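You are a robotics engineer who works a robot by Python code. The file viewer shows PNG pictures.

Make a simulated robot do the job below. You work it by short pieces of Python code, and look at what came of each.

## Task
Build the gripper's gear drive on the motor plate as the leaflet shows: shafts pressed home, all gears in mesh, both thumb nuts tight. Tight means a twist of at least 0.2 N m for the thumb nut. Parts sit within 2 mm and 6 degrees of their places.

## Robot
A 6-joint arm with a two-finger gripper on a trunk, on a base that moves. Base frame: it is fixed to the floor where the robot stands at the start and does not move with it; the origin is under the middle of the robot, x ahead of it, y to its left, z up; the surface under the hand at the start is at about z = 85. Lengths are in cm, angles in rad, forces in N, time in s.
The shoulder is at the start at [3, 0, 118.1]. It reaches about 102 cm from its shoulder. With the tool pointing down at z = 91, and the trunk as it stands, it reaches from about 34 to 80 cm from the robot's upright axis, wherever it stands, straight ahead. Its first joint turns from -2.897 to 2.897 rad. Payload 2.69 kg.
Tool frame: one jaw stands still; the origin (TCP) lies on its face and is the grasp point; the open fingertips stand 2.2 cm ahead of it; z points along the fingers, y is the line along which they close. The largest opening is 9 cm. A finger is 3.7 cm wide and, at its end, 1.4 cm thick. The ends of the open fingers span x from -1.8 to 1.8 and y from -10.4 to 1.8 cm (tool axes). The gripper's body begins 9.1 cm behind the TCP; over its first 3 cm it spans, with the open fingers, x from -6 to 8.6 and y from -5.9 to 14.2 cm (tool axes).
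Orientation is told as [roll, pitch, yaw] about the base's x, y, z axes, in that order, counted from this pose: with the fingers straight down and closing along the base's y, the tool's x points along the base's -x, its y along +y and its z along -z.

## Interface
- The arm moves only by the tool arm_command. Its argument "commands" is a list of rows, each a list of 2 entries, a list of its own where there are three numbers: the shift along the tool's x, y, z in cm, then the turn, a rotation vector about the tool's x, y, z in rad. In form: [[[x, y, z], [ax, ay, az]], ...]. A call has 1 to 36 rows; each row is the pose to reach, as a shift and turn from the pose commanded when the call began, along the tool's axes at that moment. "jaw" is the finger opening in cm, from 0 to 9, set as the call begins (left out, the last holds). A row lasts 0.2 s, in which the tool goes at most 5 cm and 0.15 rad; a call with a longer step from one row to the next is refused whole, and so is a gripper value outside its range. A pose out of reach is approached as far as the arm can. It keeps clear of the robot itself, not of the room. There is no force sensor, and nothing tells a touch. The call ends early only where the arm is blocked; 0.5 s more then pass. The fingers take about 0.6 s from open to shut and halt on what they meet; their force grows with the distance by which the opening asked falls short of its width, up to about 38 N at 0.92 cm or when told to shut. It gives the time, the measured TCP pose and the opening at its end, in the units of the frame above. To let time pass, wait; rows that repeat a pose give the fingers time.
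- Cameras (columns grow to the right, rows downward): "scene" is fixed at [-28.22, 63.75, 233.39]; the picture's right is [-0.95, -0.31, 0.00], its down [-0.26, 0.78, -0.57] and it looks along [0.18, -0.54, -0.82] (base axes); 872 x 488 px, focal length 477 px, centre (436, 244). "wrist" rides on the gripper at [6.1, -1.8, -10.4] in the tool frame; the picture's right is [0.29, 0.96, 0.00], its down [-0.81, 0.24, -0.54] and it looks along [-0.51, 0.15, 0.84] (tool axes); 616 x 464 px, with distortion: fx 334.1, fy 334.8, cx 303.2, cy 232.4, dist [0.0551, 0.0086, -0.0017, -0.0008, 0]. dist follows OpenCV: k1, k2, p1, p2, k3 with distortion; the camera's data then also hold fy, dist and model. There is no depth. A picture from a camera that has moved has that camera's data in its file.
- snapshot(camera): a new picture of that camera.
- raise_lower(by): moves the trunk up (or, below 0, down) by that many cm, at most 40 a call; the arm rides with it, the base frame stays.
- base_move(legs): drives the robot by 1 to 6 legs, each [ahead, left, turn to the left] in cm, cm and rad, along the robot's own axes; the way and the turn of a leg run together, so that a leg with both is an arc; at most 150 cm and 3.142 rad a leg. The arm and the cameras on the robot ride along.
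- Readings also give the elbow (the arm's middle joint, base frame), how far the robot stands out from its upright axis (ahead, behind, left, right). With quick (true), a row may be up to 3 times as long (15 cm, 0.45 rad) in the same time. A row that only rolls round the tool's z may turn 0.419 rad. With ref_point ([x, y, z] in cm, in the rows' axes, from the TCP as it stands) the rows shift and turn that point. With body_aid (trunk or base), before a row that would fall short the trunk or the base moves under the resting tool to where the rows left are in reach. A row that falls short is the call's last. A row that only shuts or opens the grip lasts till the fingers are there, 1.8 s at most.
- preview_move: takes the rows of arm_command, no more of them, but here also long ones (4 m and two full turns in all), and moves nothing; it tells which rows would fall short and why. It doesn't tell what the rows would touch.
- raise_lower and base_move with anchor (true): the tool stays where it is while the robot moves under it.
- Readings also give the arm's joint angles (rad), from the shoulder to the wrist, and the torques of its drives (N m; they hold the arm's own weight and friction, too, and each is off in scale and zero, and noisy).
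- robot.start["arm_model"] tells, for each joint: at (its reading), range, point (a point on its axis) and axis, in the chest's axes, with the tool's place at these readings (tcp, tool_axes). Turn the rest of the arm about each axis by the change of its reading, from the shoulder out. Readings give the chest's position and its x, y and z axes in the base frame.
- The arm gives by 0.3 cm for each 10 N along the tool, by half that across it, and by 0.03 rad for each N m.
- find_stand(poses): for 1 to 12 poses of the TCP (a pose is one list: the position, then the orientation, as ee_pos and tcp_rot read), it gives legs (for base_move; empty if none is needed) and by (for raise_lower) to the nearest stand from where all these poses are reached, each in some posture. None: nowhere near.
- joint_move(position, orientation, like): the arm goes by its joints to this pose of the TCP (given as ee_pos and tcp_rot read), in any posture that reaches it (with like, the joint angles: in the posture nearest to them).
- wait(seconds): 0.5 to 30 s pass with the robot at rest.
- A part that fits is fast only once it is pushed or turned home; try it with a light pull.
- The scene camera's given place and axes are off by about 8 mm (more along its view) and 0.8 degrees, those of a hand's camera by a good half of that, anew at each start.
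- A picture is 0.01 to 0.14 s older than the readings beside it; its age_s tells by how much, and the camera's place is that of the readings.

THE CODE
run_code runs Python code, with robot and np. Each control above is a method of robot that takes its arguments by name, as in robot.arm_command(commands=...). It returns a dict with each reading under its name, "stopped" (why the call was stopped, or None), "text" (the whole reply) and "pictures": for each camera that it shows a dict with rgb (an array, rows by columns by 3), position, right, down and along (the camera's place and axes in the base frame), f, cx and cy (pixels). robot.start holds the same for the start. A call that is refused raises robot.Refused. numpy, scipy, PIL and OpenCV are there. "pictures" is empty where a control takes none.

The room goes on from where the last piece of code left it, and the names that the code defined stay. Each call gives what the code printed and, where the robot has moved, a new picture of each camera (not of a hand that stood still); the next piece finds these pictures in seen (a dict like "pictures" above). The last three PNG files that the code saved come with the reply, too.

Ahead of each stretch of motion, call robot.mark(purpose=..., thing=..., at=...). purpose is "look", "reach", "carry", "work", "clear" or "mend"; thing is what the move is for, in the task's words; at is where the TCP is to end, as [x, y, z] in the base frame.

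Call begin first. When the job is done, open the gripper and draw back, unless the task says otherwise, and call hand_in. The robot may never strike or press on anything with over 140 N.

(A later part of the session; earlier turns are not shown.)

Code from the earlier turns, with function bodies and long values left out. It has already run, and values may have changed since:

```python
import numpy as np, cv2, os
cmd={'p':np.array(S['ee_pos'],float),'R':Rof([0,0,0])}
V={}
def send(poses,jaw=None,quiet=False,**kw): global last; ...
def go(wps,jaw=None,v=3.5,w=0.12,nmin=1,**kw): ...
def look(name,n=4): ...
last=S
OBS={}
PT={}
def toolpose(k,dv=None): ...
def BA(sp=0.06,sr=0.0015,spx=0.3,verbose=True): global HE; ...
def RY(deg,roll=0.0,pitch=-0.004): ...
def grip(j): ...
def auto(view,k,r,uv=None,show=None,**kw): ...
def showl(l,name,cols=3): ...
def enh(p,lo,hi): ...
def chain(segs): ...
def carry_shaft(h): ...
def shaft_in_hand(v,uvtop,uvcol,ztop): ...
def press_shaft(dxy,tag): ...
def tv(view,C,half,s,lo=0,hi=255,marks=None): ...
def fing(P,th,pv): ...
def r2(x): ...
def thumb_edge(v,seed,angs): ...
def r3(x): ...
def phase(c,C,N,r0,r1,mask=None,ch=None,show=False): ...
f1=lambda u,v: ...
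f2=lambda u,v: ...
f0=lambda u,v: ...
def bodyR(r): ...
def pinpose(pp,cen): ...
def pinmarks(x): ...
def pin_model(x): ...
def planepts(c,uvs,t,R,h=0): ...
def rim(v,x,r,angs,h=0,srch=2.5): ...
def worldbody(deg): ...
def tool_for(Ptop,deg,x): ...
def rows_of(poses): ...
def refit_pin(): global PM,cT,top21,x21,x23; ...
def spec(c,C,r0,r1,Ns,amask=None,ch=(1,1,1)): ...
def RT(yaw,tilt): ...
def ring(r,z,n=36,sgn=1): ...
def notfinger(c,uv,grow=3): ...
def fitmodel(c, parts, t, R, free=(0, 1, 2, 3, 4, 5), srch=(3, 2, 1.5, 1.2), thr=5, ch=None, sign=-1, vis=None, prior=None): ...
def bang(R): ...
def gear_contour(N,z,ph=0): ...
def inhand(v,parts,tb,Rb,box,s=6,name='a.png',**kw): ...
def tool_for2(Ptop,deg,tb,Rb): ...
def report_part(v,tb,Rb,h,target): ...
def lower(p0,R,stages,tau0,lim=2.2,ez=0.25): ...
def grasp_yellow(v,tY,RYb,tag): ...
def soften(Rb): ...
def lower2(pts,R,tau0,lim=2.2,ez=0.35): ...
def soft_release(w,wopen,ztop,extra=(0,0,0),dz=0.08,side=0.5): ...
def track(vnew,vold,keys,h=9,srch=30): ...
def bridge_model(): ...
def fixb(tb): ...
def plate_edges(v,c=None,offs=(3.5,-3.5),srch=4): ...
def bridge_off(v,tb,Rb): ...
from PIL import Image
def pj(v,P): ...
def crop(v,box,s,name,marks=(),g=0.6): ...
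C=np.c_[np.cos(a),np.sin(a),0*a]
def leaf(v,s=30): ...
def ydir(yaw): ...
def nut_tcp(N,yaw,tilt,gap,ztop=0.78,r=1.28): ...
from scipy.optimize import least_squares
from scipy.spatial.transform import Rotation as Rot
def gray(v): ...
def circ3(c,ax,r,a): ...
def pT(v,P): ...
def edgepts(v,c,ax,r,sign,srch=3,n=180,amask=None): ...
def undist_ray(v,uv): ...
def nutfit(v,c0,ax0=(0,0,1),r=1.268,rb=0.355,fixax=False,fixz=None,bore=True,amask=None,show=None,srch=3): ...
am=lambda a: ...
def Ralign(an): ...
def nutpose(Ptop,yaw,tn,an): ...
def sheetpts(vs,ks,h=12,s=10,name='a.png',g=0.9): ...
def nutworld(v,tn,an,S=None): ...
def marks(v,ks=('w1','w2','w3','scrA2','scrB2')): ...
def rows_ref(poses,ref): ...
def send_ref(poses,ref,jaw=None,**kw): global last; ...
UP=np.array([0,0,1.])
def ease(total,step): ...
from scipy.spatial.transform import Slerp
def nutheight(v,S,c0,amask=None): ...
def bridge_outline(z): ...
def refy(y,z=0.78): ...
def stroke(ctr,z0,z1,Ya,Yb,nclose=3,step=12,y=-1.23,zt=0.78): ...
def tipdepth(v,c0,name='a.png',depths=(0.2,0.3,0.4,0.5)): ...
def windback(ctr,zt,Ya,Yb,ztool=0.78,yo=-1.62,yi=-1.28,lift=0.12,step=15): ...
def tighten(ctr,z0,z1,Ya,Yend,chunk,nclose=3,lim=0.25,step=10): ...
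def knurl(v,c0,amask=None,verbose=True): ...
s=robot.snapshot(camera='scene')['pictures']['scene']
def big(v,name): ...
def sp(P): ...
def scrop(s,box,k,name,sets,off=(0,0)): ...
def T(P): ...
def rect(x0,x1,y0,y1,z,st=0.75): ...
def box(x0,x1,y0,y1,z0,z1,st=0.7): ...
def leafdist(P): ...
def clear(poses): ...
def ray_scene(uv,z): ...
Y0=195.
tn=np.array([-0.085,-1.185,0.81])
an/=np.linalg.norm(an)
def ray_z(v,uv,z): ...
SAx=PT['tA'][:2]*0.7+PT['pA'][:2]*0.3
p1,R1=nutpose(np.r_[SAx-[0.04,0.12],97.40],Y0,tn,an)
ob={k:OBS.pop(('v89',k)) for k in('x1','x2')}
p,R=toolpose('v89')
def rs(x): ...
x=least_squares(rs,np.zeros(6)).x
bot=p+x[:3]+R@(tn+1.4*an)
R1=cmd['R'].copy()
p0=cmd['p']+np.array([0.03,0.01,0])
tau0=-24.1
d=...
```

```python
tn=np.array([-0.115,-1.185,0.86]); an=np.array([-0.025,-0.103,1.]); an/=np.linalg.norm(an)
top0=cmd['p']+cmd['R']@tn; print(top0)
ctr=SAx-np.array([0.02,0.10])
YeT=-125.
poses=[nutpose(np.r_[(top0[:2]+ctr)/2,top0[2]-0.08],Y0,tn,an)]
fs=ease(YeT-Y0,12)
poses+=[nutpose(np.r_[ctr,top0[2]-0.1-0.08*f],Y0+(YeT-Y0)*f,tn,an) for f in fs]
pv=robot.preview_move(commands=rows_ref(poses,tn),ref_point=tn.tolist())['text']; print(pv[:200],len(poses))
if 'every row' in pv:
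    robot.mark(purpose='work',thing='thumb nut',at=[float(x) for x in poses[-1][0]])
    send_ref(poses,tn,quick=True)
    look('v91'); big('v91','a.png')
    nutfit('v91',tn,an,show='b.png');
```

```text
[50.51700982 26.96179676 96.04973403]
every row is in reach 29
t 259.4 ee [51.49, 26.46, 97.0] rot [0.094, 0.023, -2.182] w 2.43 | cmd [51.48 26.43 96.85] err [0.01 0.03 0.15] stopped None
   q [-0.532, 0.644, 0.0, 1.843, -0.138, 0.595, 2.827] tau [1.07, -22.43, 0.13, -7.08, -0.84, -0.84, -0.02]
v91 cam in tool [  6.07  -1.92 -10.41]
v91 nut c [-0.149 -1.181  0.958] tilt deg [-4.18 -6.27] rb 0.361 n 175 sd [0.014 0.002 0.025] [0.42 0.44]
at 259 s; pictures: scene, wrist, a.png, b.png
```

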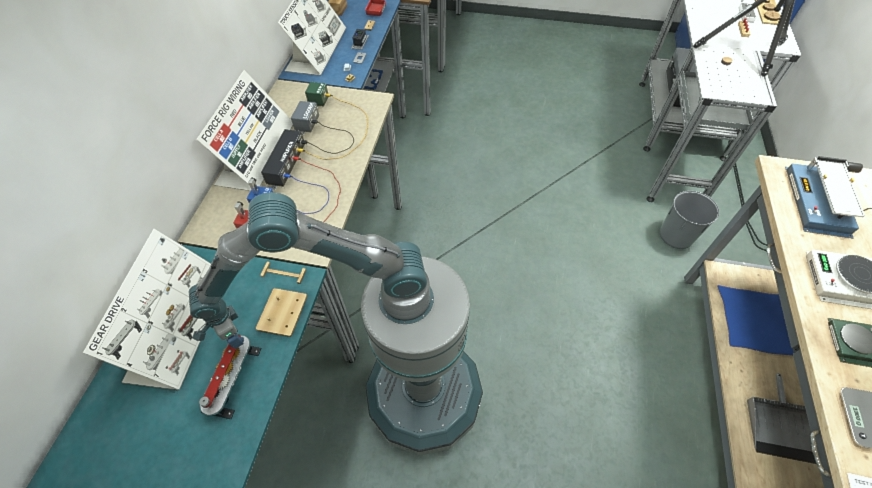

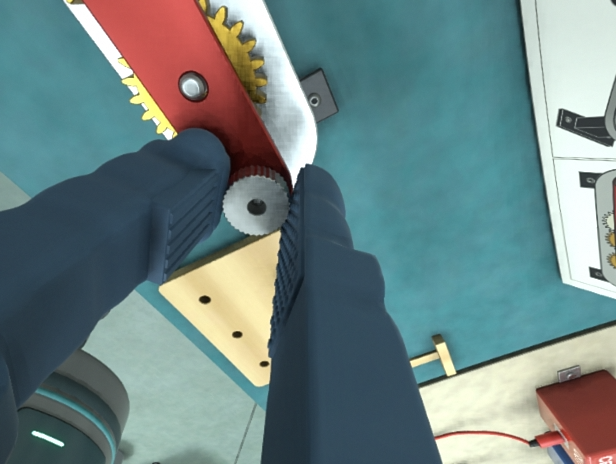

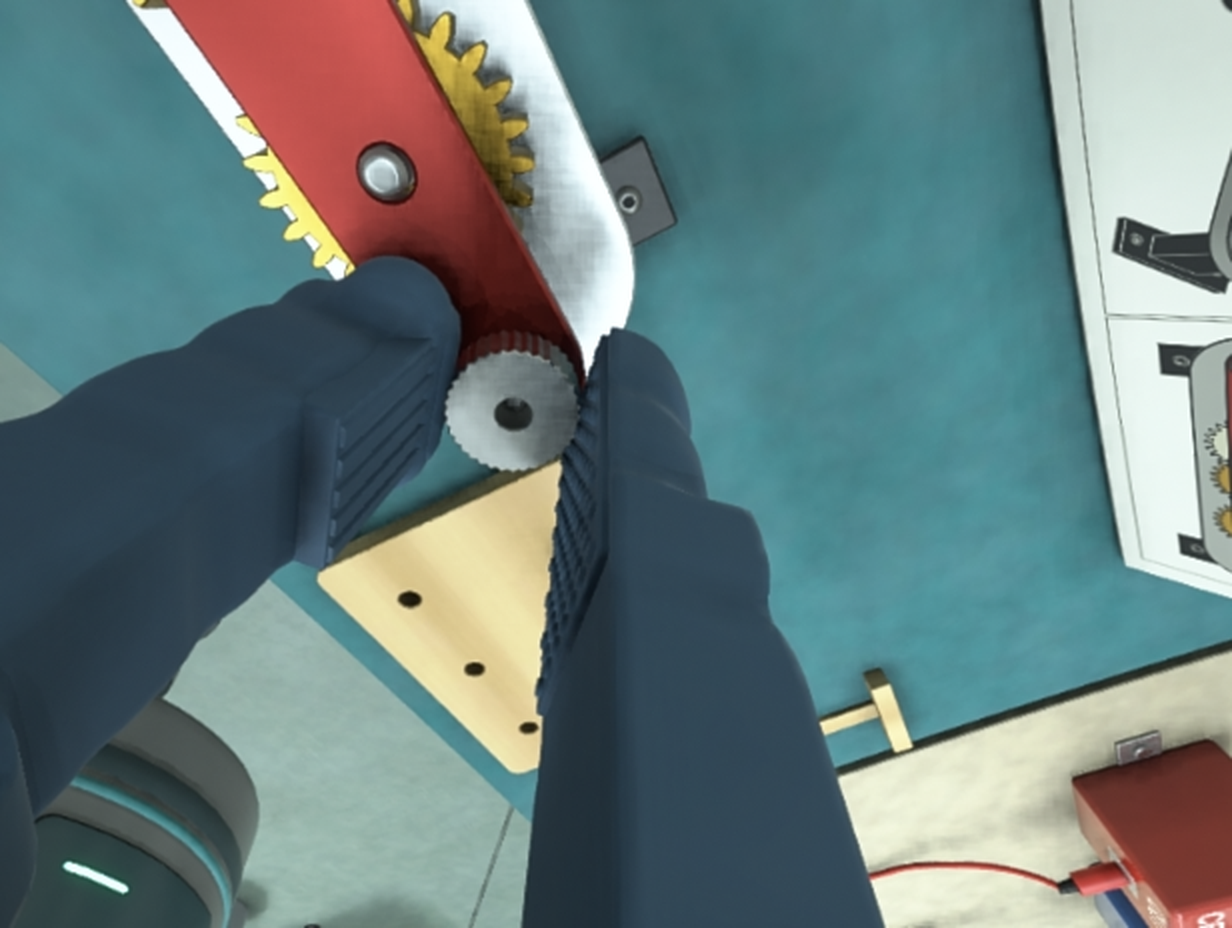

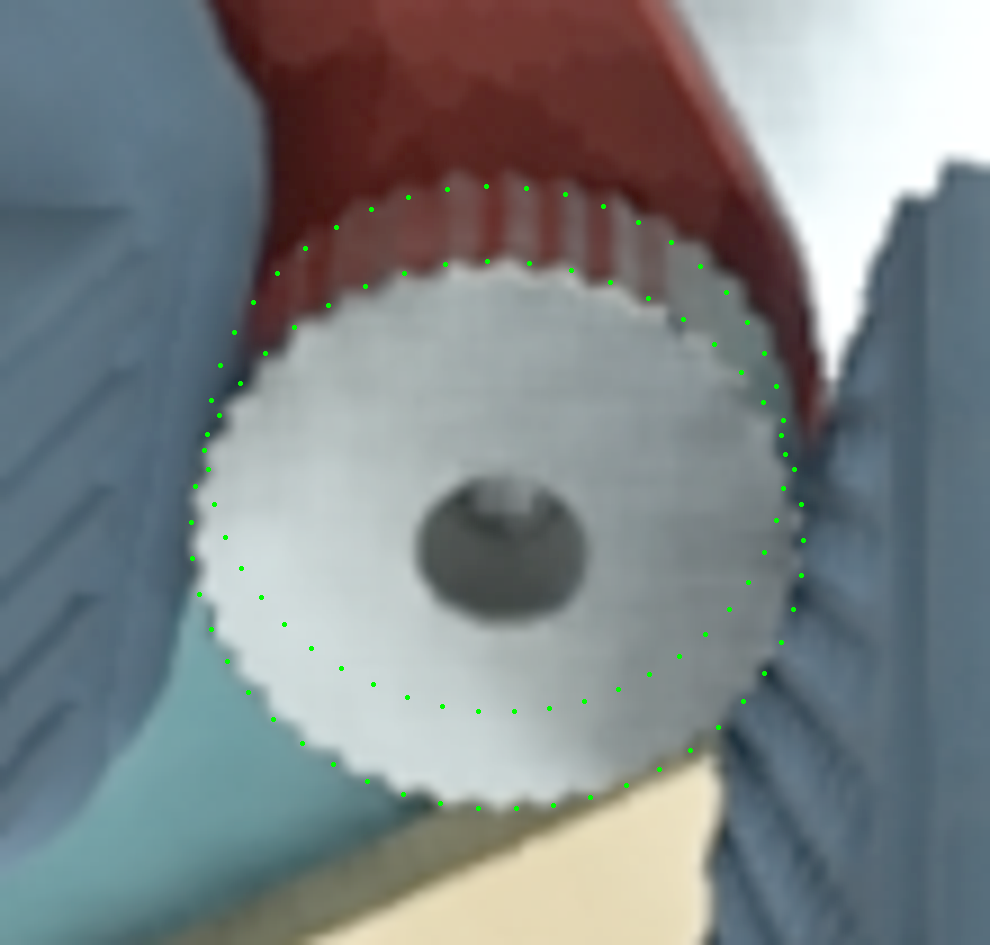

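```python
OBS.pop(('v88','x2'),None)
PT['x1']=np.array([49.99,31.40,94.83])
auto('v91','x1',0.3,sign=-1,srch=4); marks('v91',('scrA2',)); BA(verbose=False)
nutworld('v90',tn,an,'tA'); nutworld('v91',tn,an,'tA'); print(PT['x1'])
p,R=toolpose('v91'); av=R.T@np.array([0,0,-1.]); print(av)
c,ax=nutfit('v91',tn,av,fixax=True)
m=pT('v91',c)[0]; a=np.linspace(0,np.pi*2,24,endpoint=False); bx=(int(m[0]-16),int(m[1]-16),int(m[0]+16),int(m[1]+14)); ims=[]
for d in (0.4,0.5,0.6,0.7):
    crop('v91',bx,12,'t.png',marks=pT('v91',circ3(c+d*av,av,0.204,a)),g=0.6); ims.append(np.asarray(Image.open('t.png')))
Image.fromarray(np.concatenate(ims,1)).save('b.png')
crop('v91',bx,20,'a.png',marks=pj('v91',PT['tA']+0.204*C),g=0.6)
print(p+R@c)
```

```text
v91 x1 r 0.271 n 69 sd 0.014 uv [190.4  87.5] off [-0.04  0.04  0.  ]
v91 scrA2 r 0.168 n 72 sd 0.007 uv [313.9 100.7] off [-0.02  0.03  0.  ]
cost 172.0 HE [ 0.2085  0.5471 -0.0767 -0.0034 -0.007  -0.0023] sd [0.0186 0.019  0.1248 0.0007 0.0006 0.0007]
v90 top [50.463 27.061 96.147] bottom [50.454 27.058 94.717] axis [-0.0063 -0.0026 -1.    ] tcp-cmd [-0.055  0.1    0.098]
   stud-bottom [0.092 0.042 0.988]
v91 top [50.502 27.012 96.04 ] bottom [50.493 27.016 94.61 ] axis [-0.0063  0.0029 -1.    ] tcp-cmd [-0.027  0.024  0.163]
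   stud-bottom [0.053 0.084 1.095]
[49.89639275 31.39032723 94.59589438]
[-0.02358023 -0.09566252  0.99513449]
v91 nut c [-0.082 -1.181  0.822] tilt deg [-1.36 -5.51] rb 0.361 n 175 sd [0.011 0.002 0.019] [0.01 0.01]
[50.52062149 27.03785136 96.07901755]
at 259 s; pictures: t.png, b.png, a.png
```

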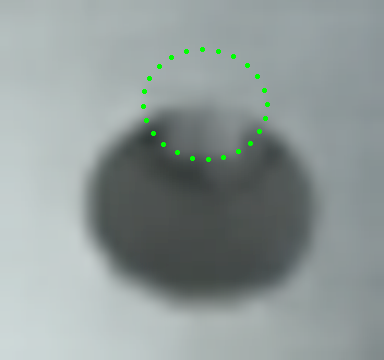

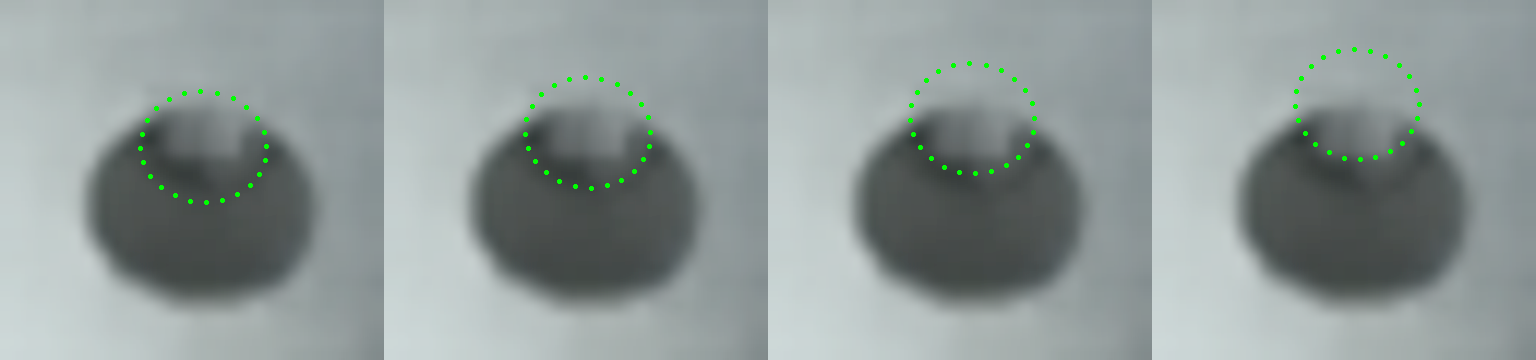

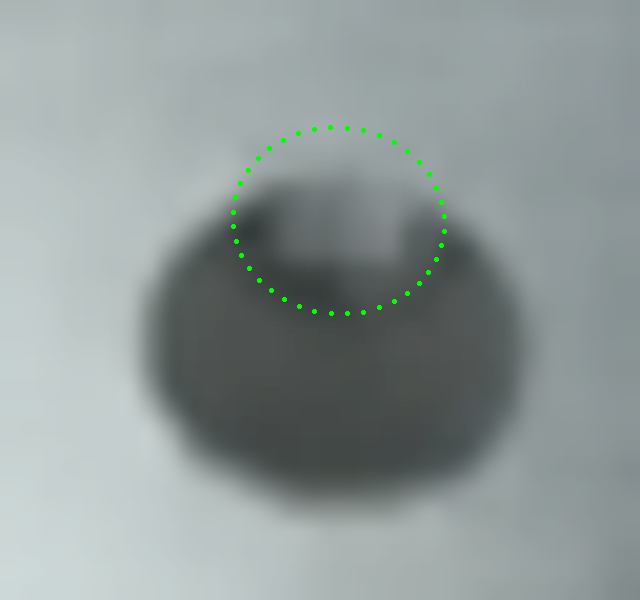

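```python
Ys,Ye=189.,-132.
ctr=SAx-np.array([0.03,0.10])
def windback2(ctr,zt,Ya,Yb,ztool=0.78,yo=-1.62,yi=-1.28,lift=0.2,step=15):
    p,R=cmd['p'].copy(),cmd['R'].copy()
    pB,RB=nutpose(np.r_[ctr,zt+lift],Ya,refy(yo,ztool),UP)
    sl=Slerp([0,1],Rot.from_matrix([R,RB]))
    poses=[(p,R),(p,R)]+[(p+(pB-p)*f,sl(f).as_matrix()) for f in (0.5,1)]
    fs=ease(Yb-Ya,step)
    for i,f in enumerate(fs):
        g={0:0.6,1:0.2}.get(len(fs)-1-i,0)
        poses.append(nutpose(np.r_[ctr,zt+lift*(1-g)],Ya+(Yb-Ya)*f,refy(yo+(yi-yo)*g,ztool),UP))
    poses.append(nutpose(np.r_[ctr,zt],Yb,refy(yi,ztool),UP))
    pv=robot.preview_move(commands=rows_ref(poses,refy(yo,ztool)),ref_point=refy(yo,ztool).tolist())['text']
    assert 'every row' in pv, pv
    robot.mark(purpose='reach',thing='thumb nut',at=[float(x) for x in poses[-1][0]])
    return send_ref(poses,refy(yo,ztool),jaw=3.4,quick=True)
windback2(ctr,96.08,YeT,Ys)
look('v92'); marks('v92',('scrA2',)); BA(verbose=False)
Q,ct=nutheight('v92',SAx,[0,-1.28,0.8]); nutfit('v92',[0,-1.28,0.8],UP)
knurl('v92',[0,-1.28,0.8])
big('v92','a.png')
tipdepth('v92',[-0.1,-1.28,0.8],'b.png',(0.3,0.4,0.5,0.6))
```

```text
t 265.3 ee [50.78, 25.88, 96.8] rot [0.001, -0.005, -2.981] w 3.43 | cmd [50.72 25.72 96.86] err [ 0.06  0.16 -0.06] stopped None
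   q [-0.494, 0.651, 0.0, 1.827, 0.002, 0.661, -2.808] tau [-1.29, -24.56, 0.06, -6.12, -0.2, 0.0, 0.04]
v92 cam in tool [  6.08  -1.66 -10.44]
v92 scrA2 r 0.17 n 72 sd 0.004 uv [292.7  63.5] off [0.   0.02 0.  ]
cost 172.0 HE [ 0.2077  0.5478 -0.0806 -0.0034 -0.007  -0.0023] sd [0.0184 0.0186 0.1231 0.0007 0.0006 0.0007]
v92 nut c [-0.078 -1.322  0.759] tilt deg [-0.  0.] rb 0.353 n 180 sd [0.007 0.002 0.012] [0. 0.]
  by size top [50.497 27.09  96.058]  by axis top [50.552 27.098 96.154] in tool [-0.023 -1.321  0.663] tcp [50.789 25.799 96.817] tcp-cmd [ 0.065  0.079 -0.043]
v92 nut c [-0.096 -1.322  0.793] tilt deg [-0.63  0.16] rb 0.353 n 180 sd [0.011 0.002 0.021] [0.32 0.3 ]
v92 nut c [-0.078 -1.322  0.759] tilt deg [-0.  0.] rb 0.353 n 180 sd [0.007 0.002 0.012] [0. 0.]
v92 best n 36 amp 0.019 phase in tool 2.74 yaw -170.80 world phase 6.46
v92 nut c [-0.078 -1.322  0.759] tilt deg [-0.  0.] rb 0.353 n 180 sd [0.007 0.002 0.012] [0. 0.]
at 265 s; pictures: scene, wrist, a.png, t.png, b.png
```

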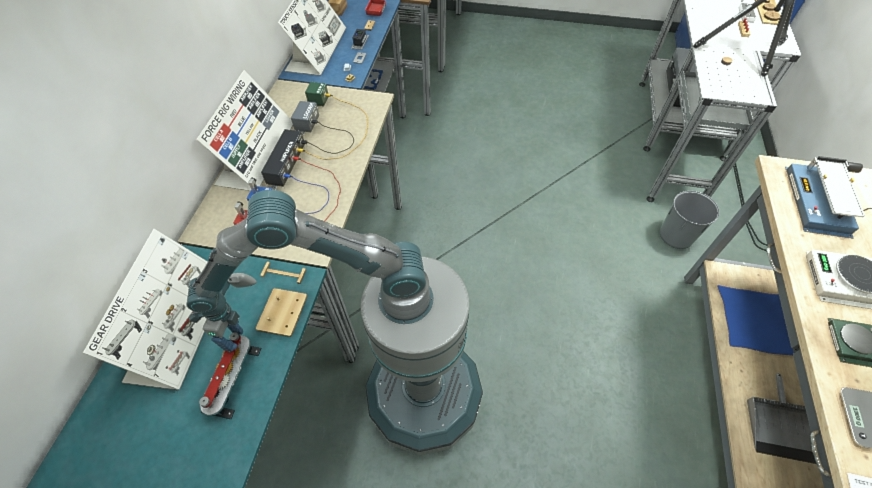

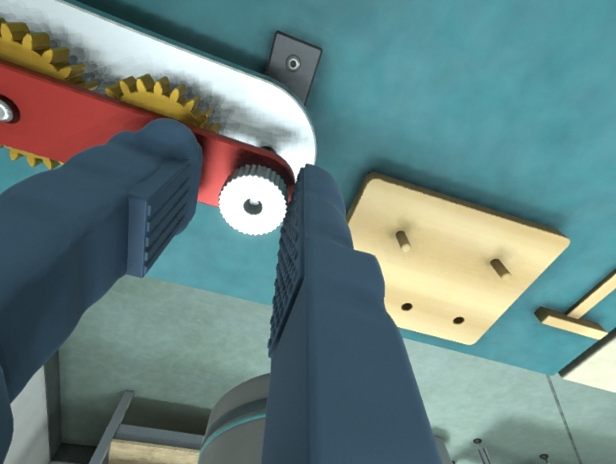

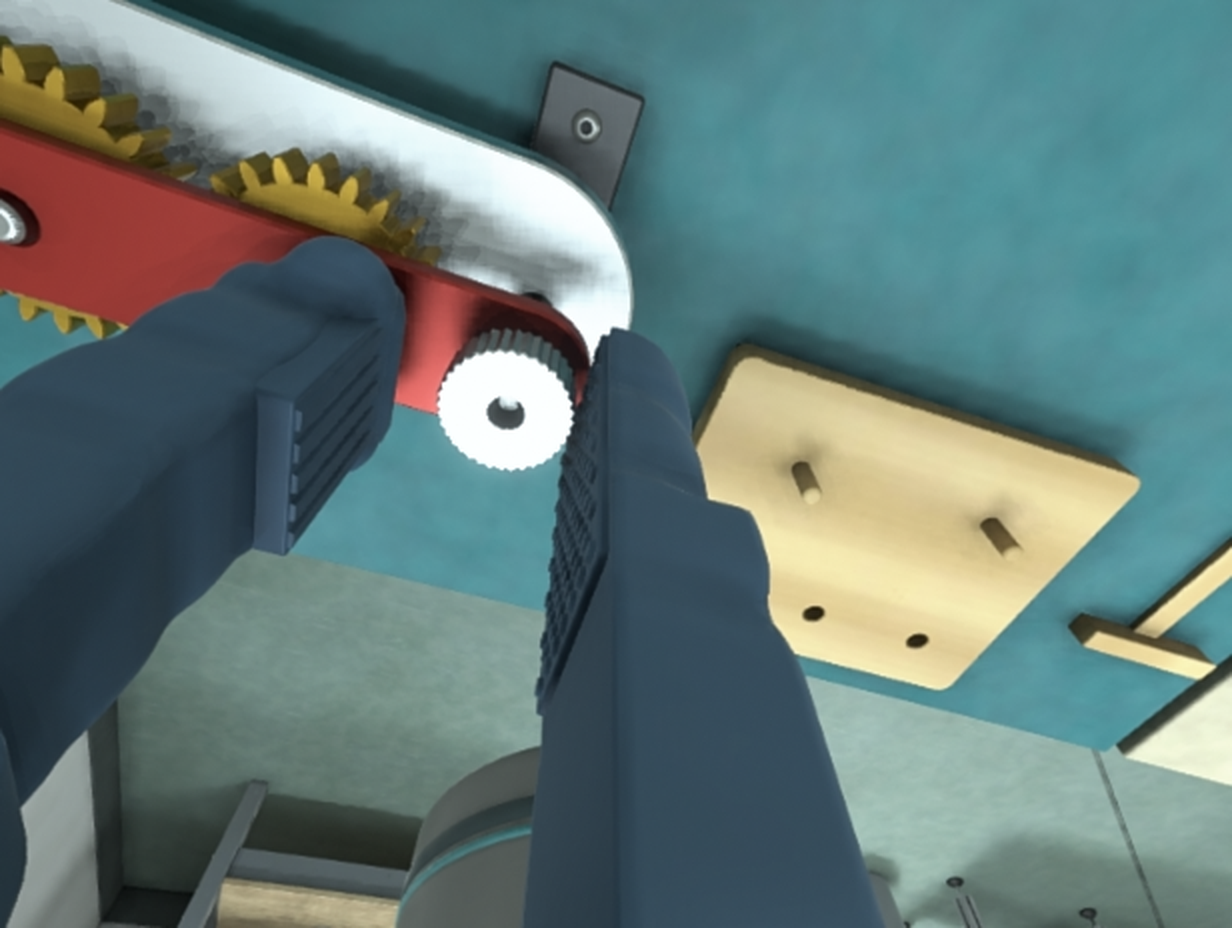

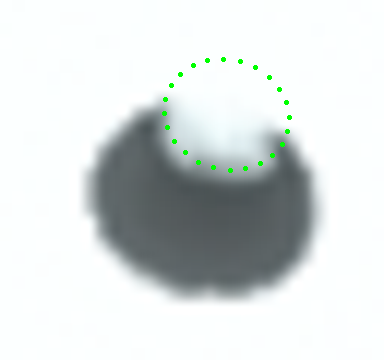

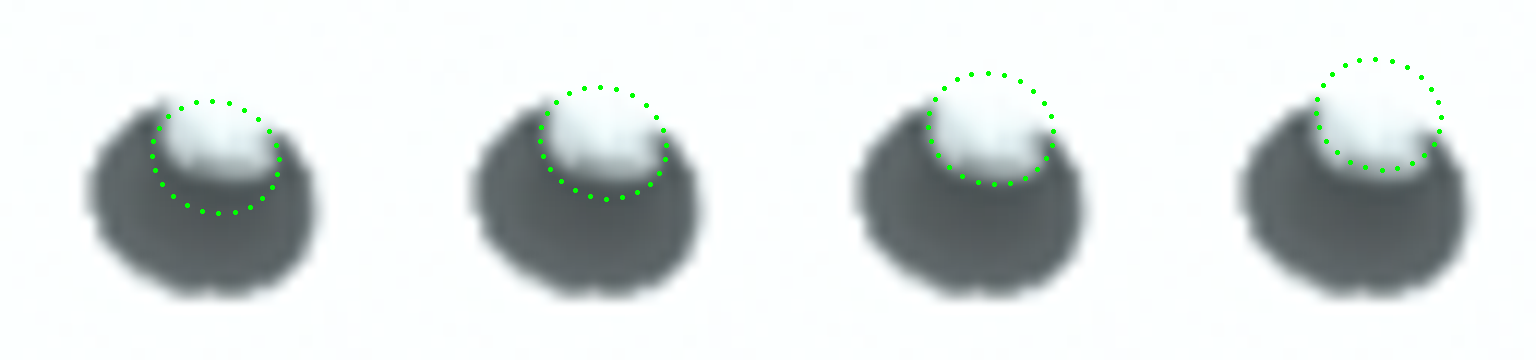

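```python
def cycle(i,z0,z1,znext):
    r=stroke(ctr,z0,z1,Ys,Ye,nclose=3)
    look(f'v{i}'); c,_=nutfit(f'v{i}',[-0.05,-1.22,0.8],UP,fixax=True)
    if abs(r['joint torques'][-1])>0.14 or r['stopped'] or c[2]>1.1: print('stop'); return False
    windback(ctr,znext,Ye,Ys,lift=0.22)
    look(f'v{i+1}'); c,_=nutfit(f'v{i+1}',[-0.05,-1.3,0.8],UP,fixax=True)
    return c[2]<0.93 and abs(c[0])<0.3 and abs(c[1]+1.3)<0.2
ok=cycle(93,96.07,95.99,96.00)
if ok: ok=cycle(95,96.00,95.93,95.94)
print(ok)
tipdepth('v94',[-0.1,-1.28,0.8],'a.png',(0.2,0.3,0.4,0.5))
if 'v96' in V: tipdepth('v96',[-0.1,-1.28,0.8],'b.png',(0.2,0.3,0.4,0.5))
```

```text
t 272.3 ee [51.43, 26.29, 96.87] rot [0.001, 0.002, -2.306] w 2.45 | cmd [51.44 26.16 96.77] err [-0.01  0.13  0.1 ] stopped None
   q [-0.496, 0.665, 0.0, 1.801, 0.0, 0.67, 2.805] tau [2.08, -24.28, 0.08, -6.1, -0.77, 0.54, 0.02]
v93 cam in tool [  6.19  -1.78 -10.34]
v93 nut c [-0.108 -1.202  0.823] tilt deg [-0.  0.] rb 0.367 n 180 sd [0.008 0.002 0.013] [0. 0.]
t 278.4 ee [50.83, 25.75, 96.78] rot [0.002, -0.002, -2.983] w 3.44 | cmd [50.72 25.72 96.78] err [0.11 0.03 0.  ] stopped None
   q [-0.496, 0.653, 0.0, 1.826, -0.002, 0.661, -2.805] tau [-1.35, -24.7, 0.01, -6.12, -0.18, 0.01, 0.02]
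v94 cam in tool [  6.09  -1.81 -10.38]
v94 nut c [-0.117 -1.331  0.772] tilt deg [-0.  0.] rb 0.356 n 180 sd [0.006 0.001 0.011] [0. 0.]
t 285.6 ee [51.37, 26.35, 96.57] rot [0.001, -0.004, -2.308] w 2.39 | cmd [51.44 26.16 96.71] err [-0.07  0.19 -0.14] stopped None
   q [-0.497, 0.668, 0.0, 1.798, -0.003, 0.674, 2.81] tau [0.36, -25.63, 0.2, -6.26, -0.45, 0.27, 0.04]
v95 cam in tool [  6.25  -1.63 -10.47]
v95 nut c [-0.136 -1.199  0.773] tilt deg [-0.  0.] rb 0.367 n 180 sd [0.007 0.002 0.011] [0. 0.]
t 291.8 ee [50.79, 25.76, 96.62] rot [-0.001, -0.004, -2.982] w 3.4 | cmd [50.72 25.72 96.72] err [ 0.07  0.04 -0.1 ] stopped None
   q [-0.492, 0.656, 0.0, 1.826, 0.003, 0.658, -2.808] tau [-1.04, -23.5, 0.06, -6.5, -0.16, -0.01, 0.04]
v96 cam in tool [  6.17  -1.81 -10.48]
v96 nut c [-0.14  -1.364  0.791] tilt deg [-0.  0.] rb 0.361 n 180 sd [0.007 0.002 0.011] [0. 0.]
True
v94 nut c [-0.117 -1.331  0.772] tilt deg [-0.  0.] rb 0.356 n 180 sd [0.006 0.001 0.011] [0. 0.]
v96 nut c [-0.14  -1.364  0.791] tilt deg [-0.  0.] rb 0.361 n 180 sd [0.007 0.002 0.011] [0. 0.]
at 292 s; pictures: scene, wrist, a.png, t.png, b.png
```

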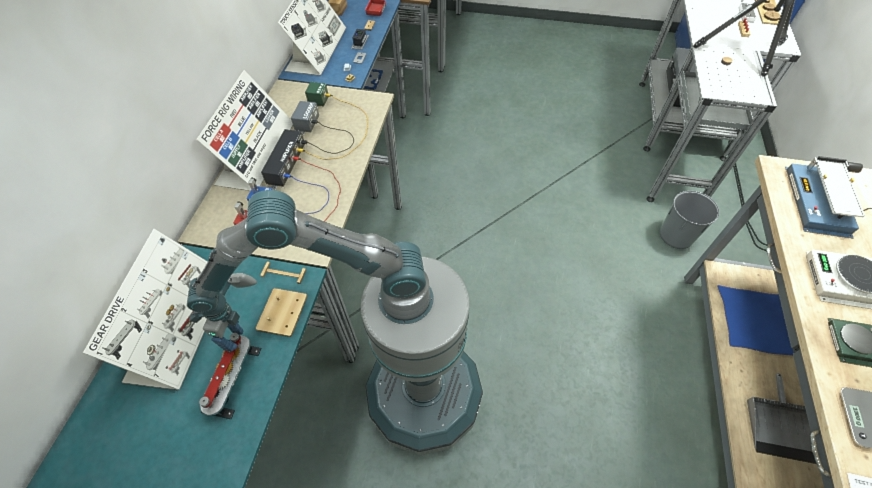

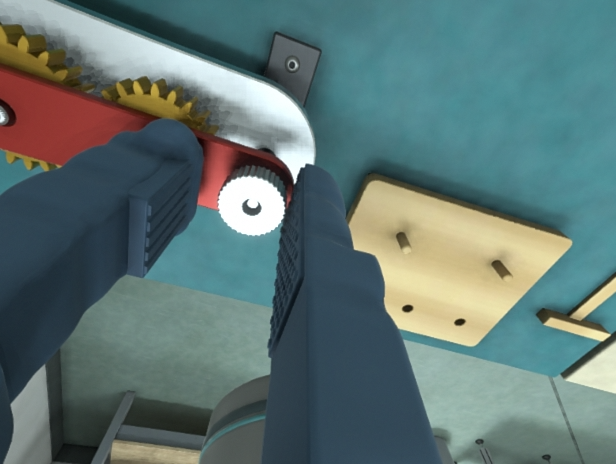

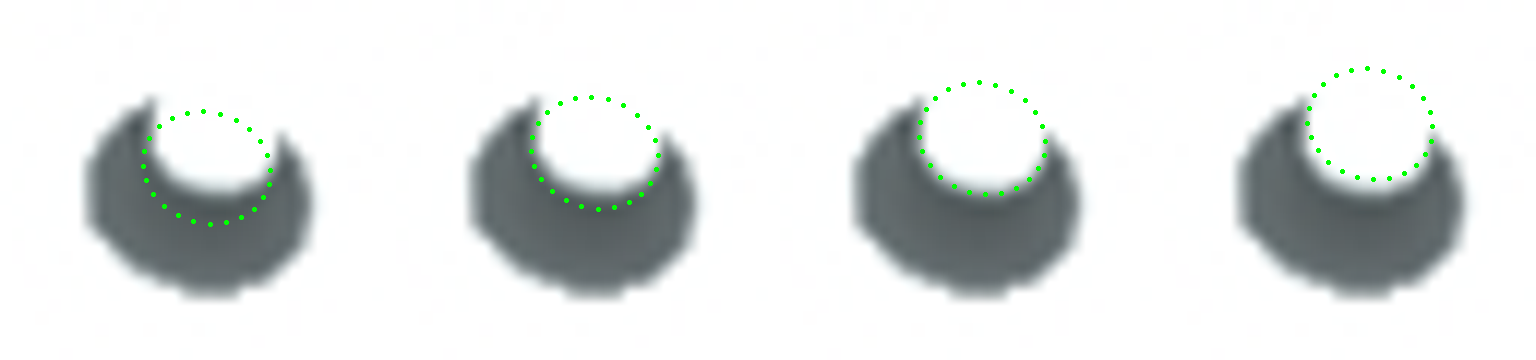

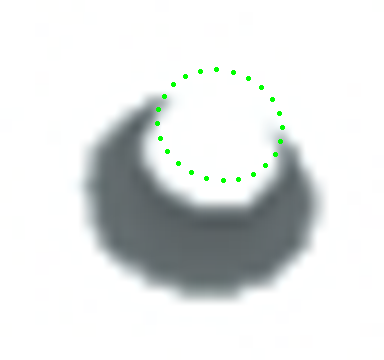

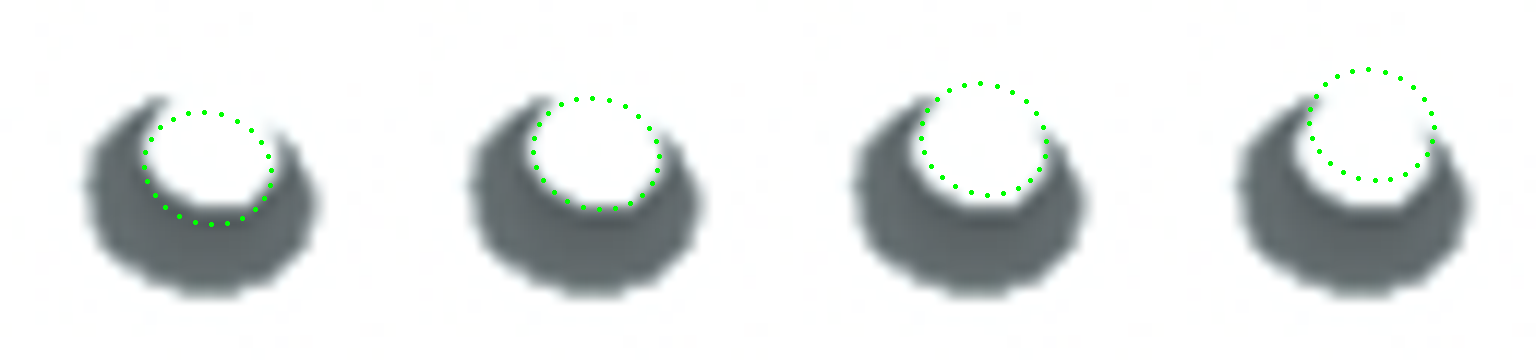

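```python
ok=cycle(97,95.94,95.91,95.92)
print(ok)
if 'v98' in V:
    tipdepth('v98',[-0.1,-1.28,0.8],'a.png',(0.1,0.15,0.2,0.3)); knurl('v98',[-0.1,-1.3,0.85])
tipdepth('v78',[-0.05,-1.28,0.95],'b.png',(0.1,0.15,0.2,0.3))
```

```text
t 298.8 ee [51.44, 26.3, 96.71] rot [0.006, -0.001, -2.307] w 2.45 | cmd [51.44 26.16 96.69] err [0.   0.14 0.02] stopped None
   q [-0.497, 0.67, 0.0, 1.798, -0.007, 0.672, 2.81] tau [1.24, -25.61, 0.05, -7.46, -0.8, 0.02, 0.02]
v97 cam in tool [  6.28  -1.74 -10.35]
v97 nut c [-0.163 -1.209  0.844] tilt deg [-0. -0.] rb 0.367 n 180 sd [0.007 0.002 0.011] [0. 0.]
t 305.1 ee [50.89, 25.81, 96.85] rot [0.003, 0.001, -2.984] w 3.45 | cmd [50.72 25.72 96.7 ] err [0.17 0.09 0.15] stopped None
   q [-0.496, 0.654, 0.0, 1.826, -0.003, 0.658, -2.801] tau [-0.63, -23.59, 0.13, -6.15, -0.12, -0.04, 0.02]
v98 cam in tool [  6.1   -1.79 -10.33]
v98 nut c [-0.125 -1.308  0.93 ] tilt deg [-0. -0.] rb 0.360 n 180 sd [0.007 0.002 0.013] [0. 0.]
False
v98 nut c [-0.125 -1.308  0.93 ] tilt deg [-0. -0.] rb 0.360 n 180 sd [0.007 0.002 0.013] [0. 0.]
v98 nut c [-0.125 -1.308  0.93 ] tilt deg [-0. -0.] rb 0.360 n 180 sd [0.007 0.002 0.013] [0. 0.]
v98 best n 36 amp 0.019 phase in tool 4.74 yaw -170.97 world phase 4.28
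v78 nut c [-0.046 -1.296  0.969] tilt deg [-0.  0.] rb 0.357 n 179 sd [0.007 0.002 0.012] [0. 0.]
at 305 s; pictures: scene, wrist, a.png, t.png, b.png
```

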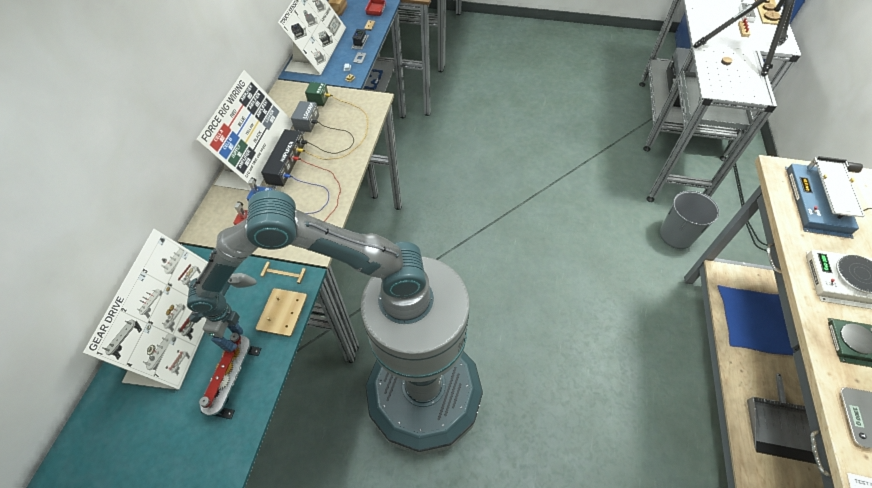

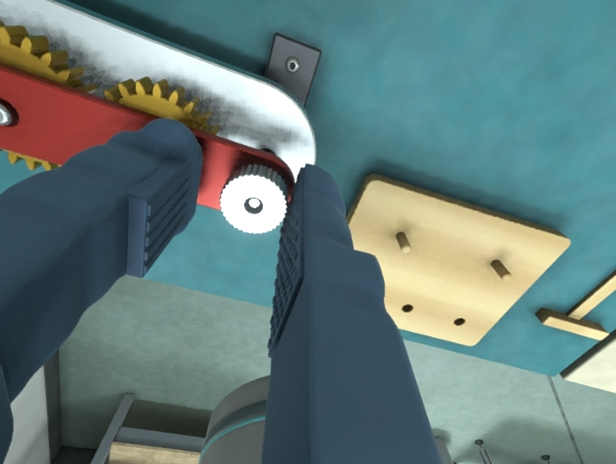

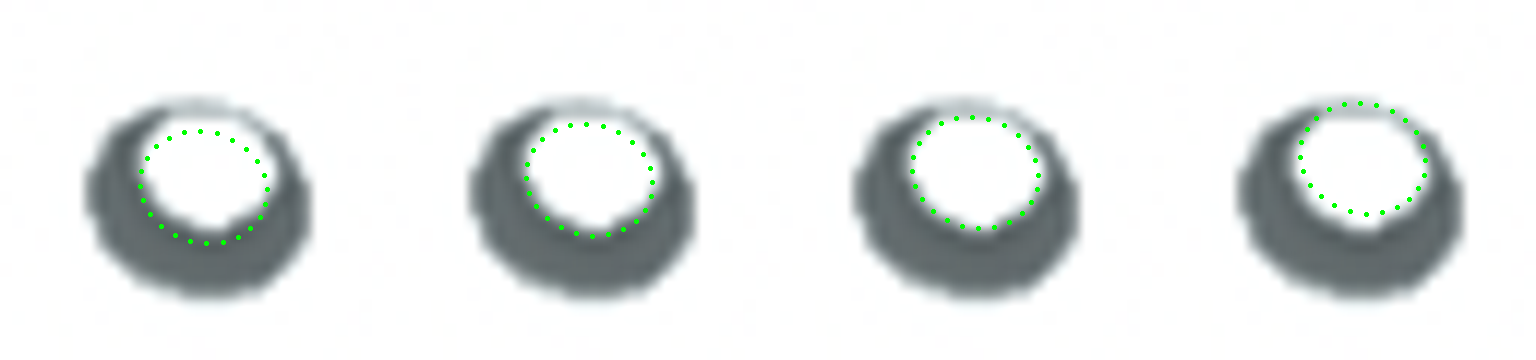

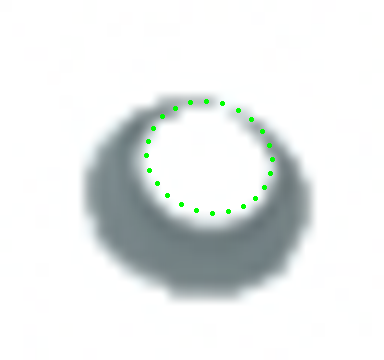

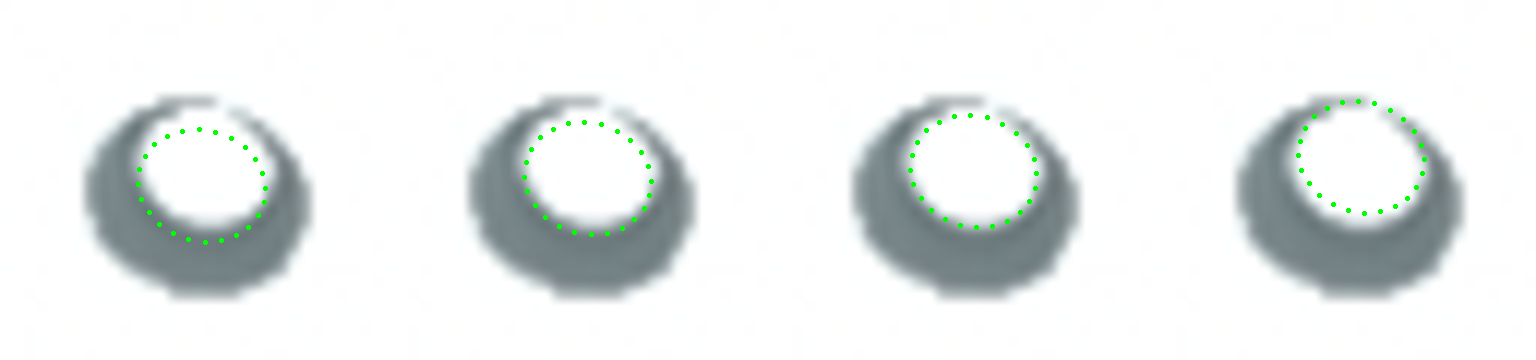

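```python
send_ref([nutpose(np.r_[ctr,95.86],Ys,refy(-1.27),UP)],refy(-1.27))
look('v99'); ph0,y0=knurl('v99',[-0.1,-1.3,0.85])
Y=Ys; i=100; hist=[]
for dYs,z in ((115,95.89),(45,95.90),(35,95.90),(35,95.90),(35,95.90),(35,95.90)):
    r=stroke(ctr,z,z,Y,Y-dYs,nclose=3 if Y==Ys else 0,step=10); Y-=dYs
    look(f'v{i}'); ph,yw=knurl(f'v{i}',[-0.1,-1.22,0.88]); i+=1
    slip=abs((ph-ph0+5)%10-5); lag=(yw-Y+180)%360-180
    hist.append((Y,r['joint torques'][-1],round(float(lag),2),round(float(slip),1),round(float((yw-ph)%10),1),r['gripper_width'])); ph0=ph
    if r['stopped'] or (slip>3 and r['joint torques'][-1]>0.1): break
print(hist)
tipdepth(f'v{i-1}',[-0.1,-1.22,0.88],'b.png',(0.1,0.15,0.2,0.3))
nutfit(f'v{i-1}',[-0.1,-1.22,0.88],UP,show='a.png');
```

```text
t 305.4 ee [50.93, 25.79, 96.8] rot [0.001, -0.004, -2.984] w 3.45 | cmd [50.72 25.73 96.64] err [0.21 0.06 0.16] stopped None
   q [-0.494, 0.656, 0.0, 1.824, -0.002, 0.661, -2.801] tau [-1.27, -24.5, 0.04, -6.01, -0.14, -0.01, 0.06]
v99 cam in tool [  6.13  -1.88 -10.29]
v99 nut c [-0.194 -1.34   0.883] tilt deg [-0. -0.] rb 0.358 n 179 sd [0.007 0.002 0.013] [0. 0.]
v99 best n 36 amp 0.018 phase in tool 4.88 yaw -170.97 world phase 4.15
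t 309.4 ee [49.41, 27.48, 96.7] rot [0.007, 0.002, 1.293] w 2.44 | cmd [49.34 27.32 96.67] err [0.07 0.16 0.03] stopped None
   q [-0.532, 0.649, 0.0, 1.84, 0.005, 0.654, -0.764] tau [0.79, -25.15, 0.08, -6.81, -0.67, -0.35, -0.01]
v100 cam in tool [  6.26  -1.91 -10.36]
v100 nut c [-0.062 -1.212  0.777] tilt deg [-0.  0.] rb 0.351 n 151 sd [0.018 0.004 0.031] [0.01 0.01]
v100 best n 36 amp 0.017 phase in tool 4.43 yaw 74.08 world phase 9.66
t 311.1 ee [49.93, 28.14, 96.74] rot [0.004, 0.002, 0.506] w 2.44 | cmd [49.93 28.06 96.68] err [0.   0.08 0.06] stopped None
   q [-0.538, 0.661, 0.0, 1.813, 0.009, 0.665, 0.026] tau [1.28, -24.07, 0.11, -5.14, -0.72, 1.09, 0.13]
v101 cam in tool [  5.96  -1.73 -10.33]
v101 nut c [-0.071 -1.205  0.791] tilt deg [-0.  0.] rb 0.352 n 172 sd [0.015 0.003 0.025] [0.01 0.01]
v101 best n 36 amp 0.013 phase in tool 3.70 yaw 28.99 world phase 5.30
t 312.4 ee [50.66, 28.37, 96.6] rot [0.006, 0.005, -0.105] w 2.44 | cmd [50.65 28.21 96.68] err [ 0.01  0.16 -0.08] stopped None
   q [-0.531, 0.675, 0.0, 1.785, 0.014, 0.679, 0.623] tau [1.33, -25.18, 0.12, -7.04, -0.61, 0.02, 0.16]
v102 cam in tool [  5.97  -1.9  -10.43]
v102 nut c [-0.024 -1.192  0.854] tilt deg [-0.  0.] rb 0.355 n 171 sd [0.015 0.004 0.026] [0.01 0.01]
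v102 best n 36 amp 0.014 phase in tool 8.45 yaw -6.02 world phase 5.54
[(74.0, -0.01, 0.08, 0.5, 9.7, 2.44), (29.0, 0.13, -0.01, 0.7, 5.3, 2.44), (-6.0, 0.16, -0.02, 4.7, 5.5, 2.44)]
v102 nut c [-0.024 -1.192  0.854] tilt deg [-0.  0.] rb 0.355 n 171 sd [0.015 0.004 0.026] [0.01 0.01]
v102 nut c [-0.129 -1.194  1.054] tilt deg [-3.56  0.74] rb 0.354 n 172 sd [0.018 0.003 0.034] [0.55 0.63]
at 312 s; pictures: scene, wrist, t.png, b.png, a.png
```

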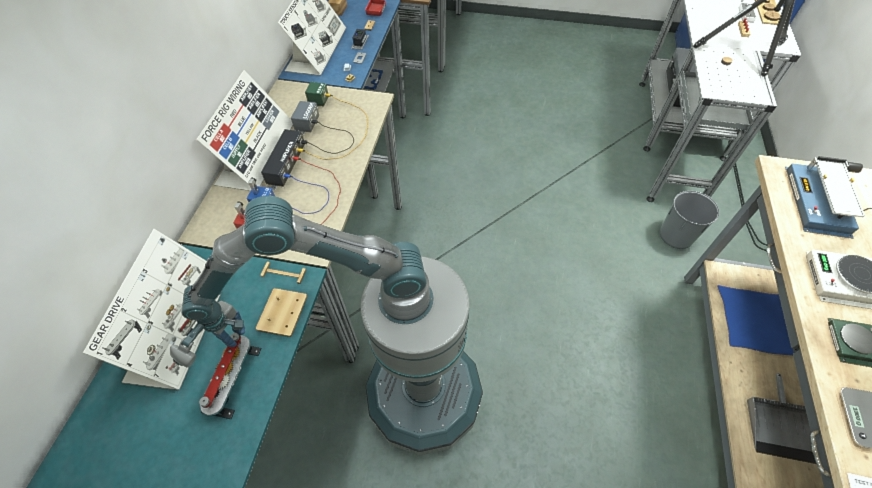

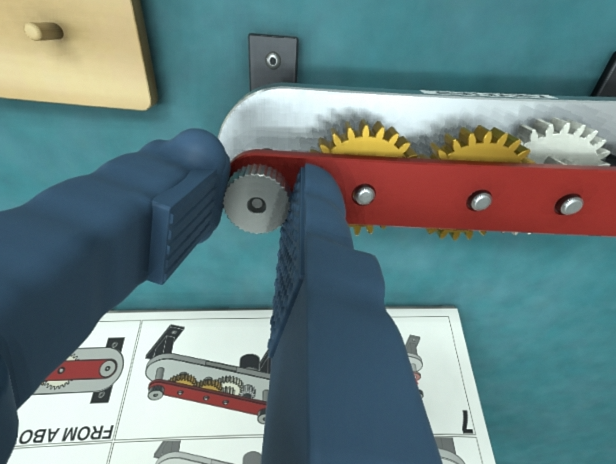

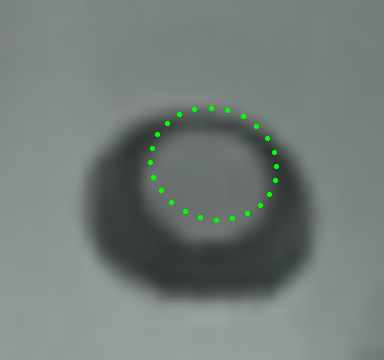

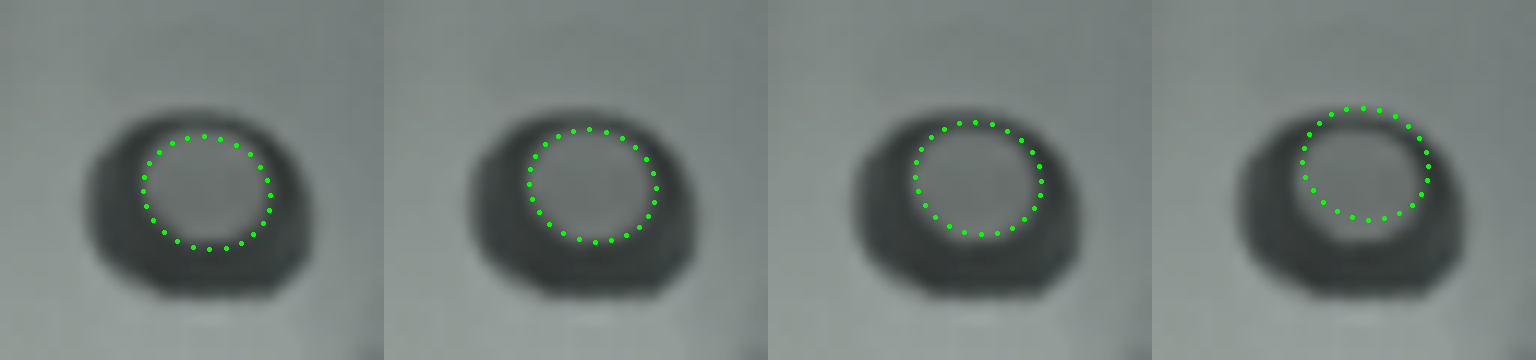

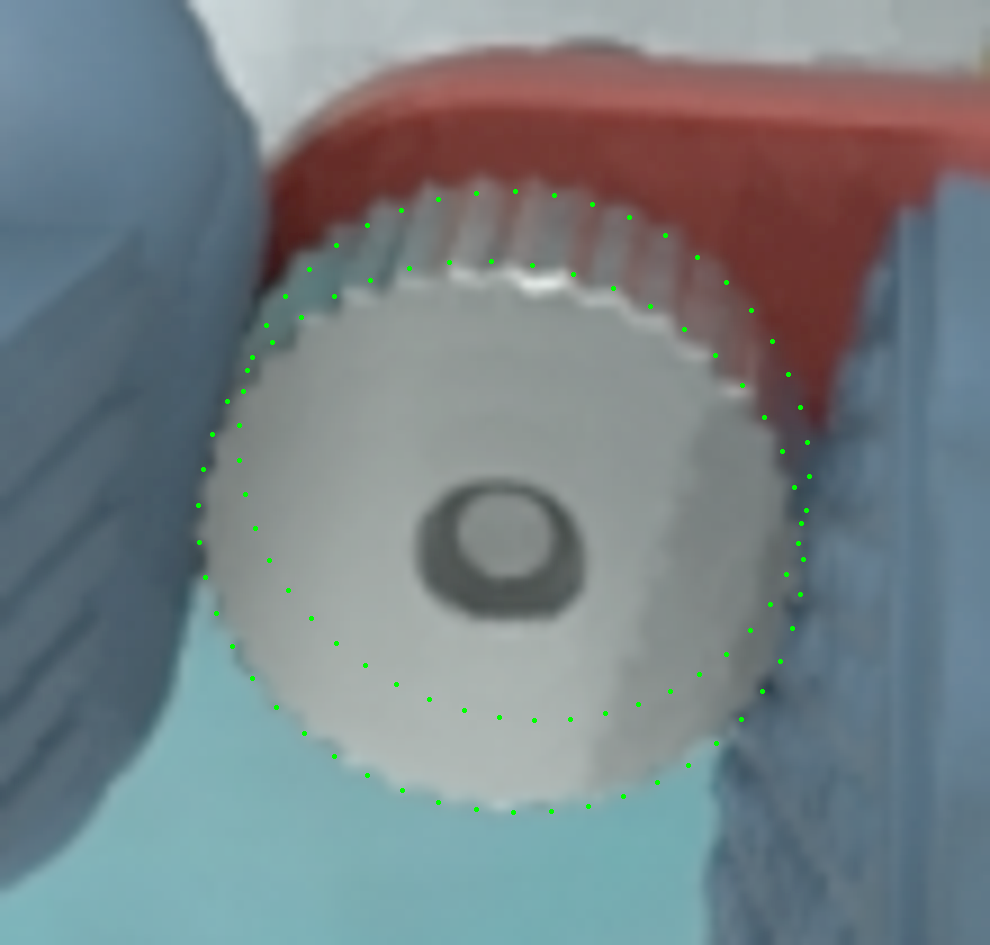

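```python
p,R=cmd['p'].copy(),cmd['R'].copy()
ps=p+R@np.array([0,0.35,0])
Rf=RY(-6,0,0)
poses=[(p,R),(p,R),(ps+[0,0,0.3],R),(ps+[0,0,1.4],R),(ps+[-0.3,-0.1,3.0],R),(ps+[-1.5,-0.6,5.2],R),(ps+[-3.5,-1.4,7.5],R),(ps+[-6,-2.4,9.5],R),(ps+[-8,-3.2,11],R),(ps+[-9,-3.6,11.8],R)]
robot.mark(purpose='clear',thing='thumb nut',at=[float(x) for x in poses[-1][0]])
send(poses,jaw=4.5)
look('v103'); big('v103','a.png')
s4=dict(s); s4['rgb']=np.mean([robot.snapshot(camera='scene')['pictures']['scene']['rgb'].astype(float) for _ in range(4)],0).astype(np.uint8)
Image.fromarray(s4['rgb']).crop((70,200,340,440)).resize((1080,960),Image.LANCZOS).save('b.png')
```

```text
t 315.2 ee [41.73, 24.95, 108.52] rot [-0.002, 0.002, -0.102] w 4.51 | cmd [ 41.69  24.96 108.48] err [ 0.04 -0.01  0.04] [-0.0018  0.0022  0.0027] stopped None
   q [-0.576, 0.311, 0.0, 2.026, -0.002, 0.805, 0.679] tau [-1.27, -18.23, 0.01, -6.85, 0.01, 0.07, 0.01] chest [0.26, 0.07, 118.02]
v103 cam in tool [  6.08  -1.69 -10.31]
at 315 s; pictures: scene, wrist, a.png, b.png
```

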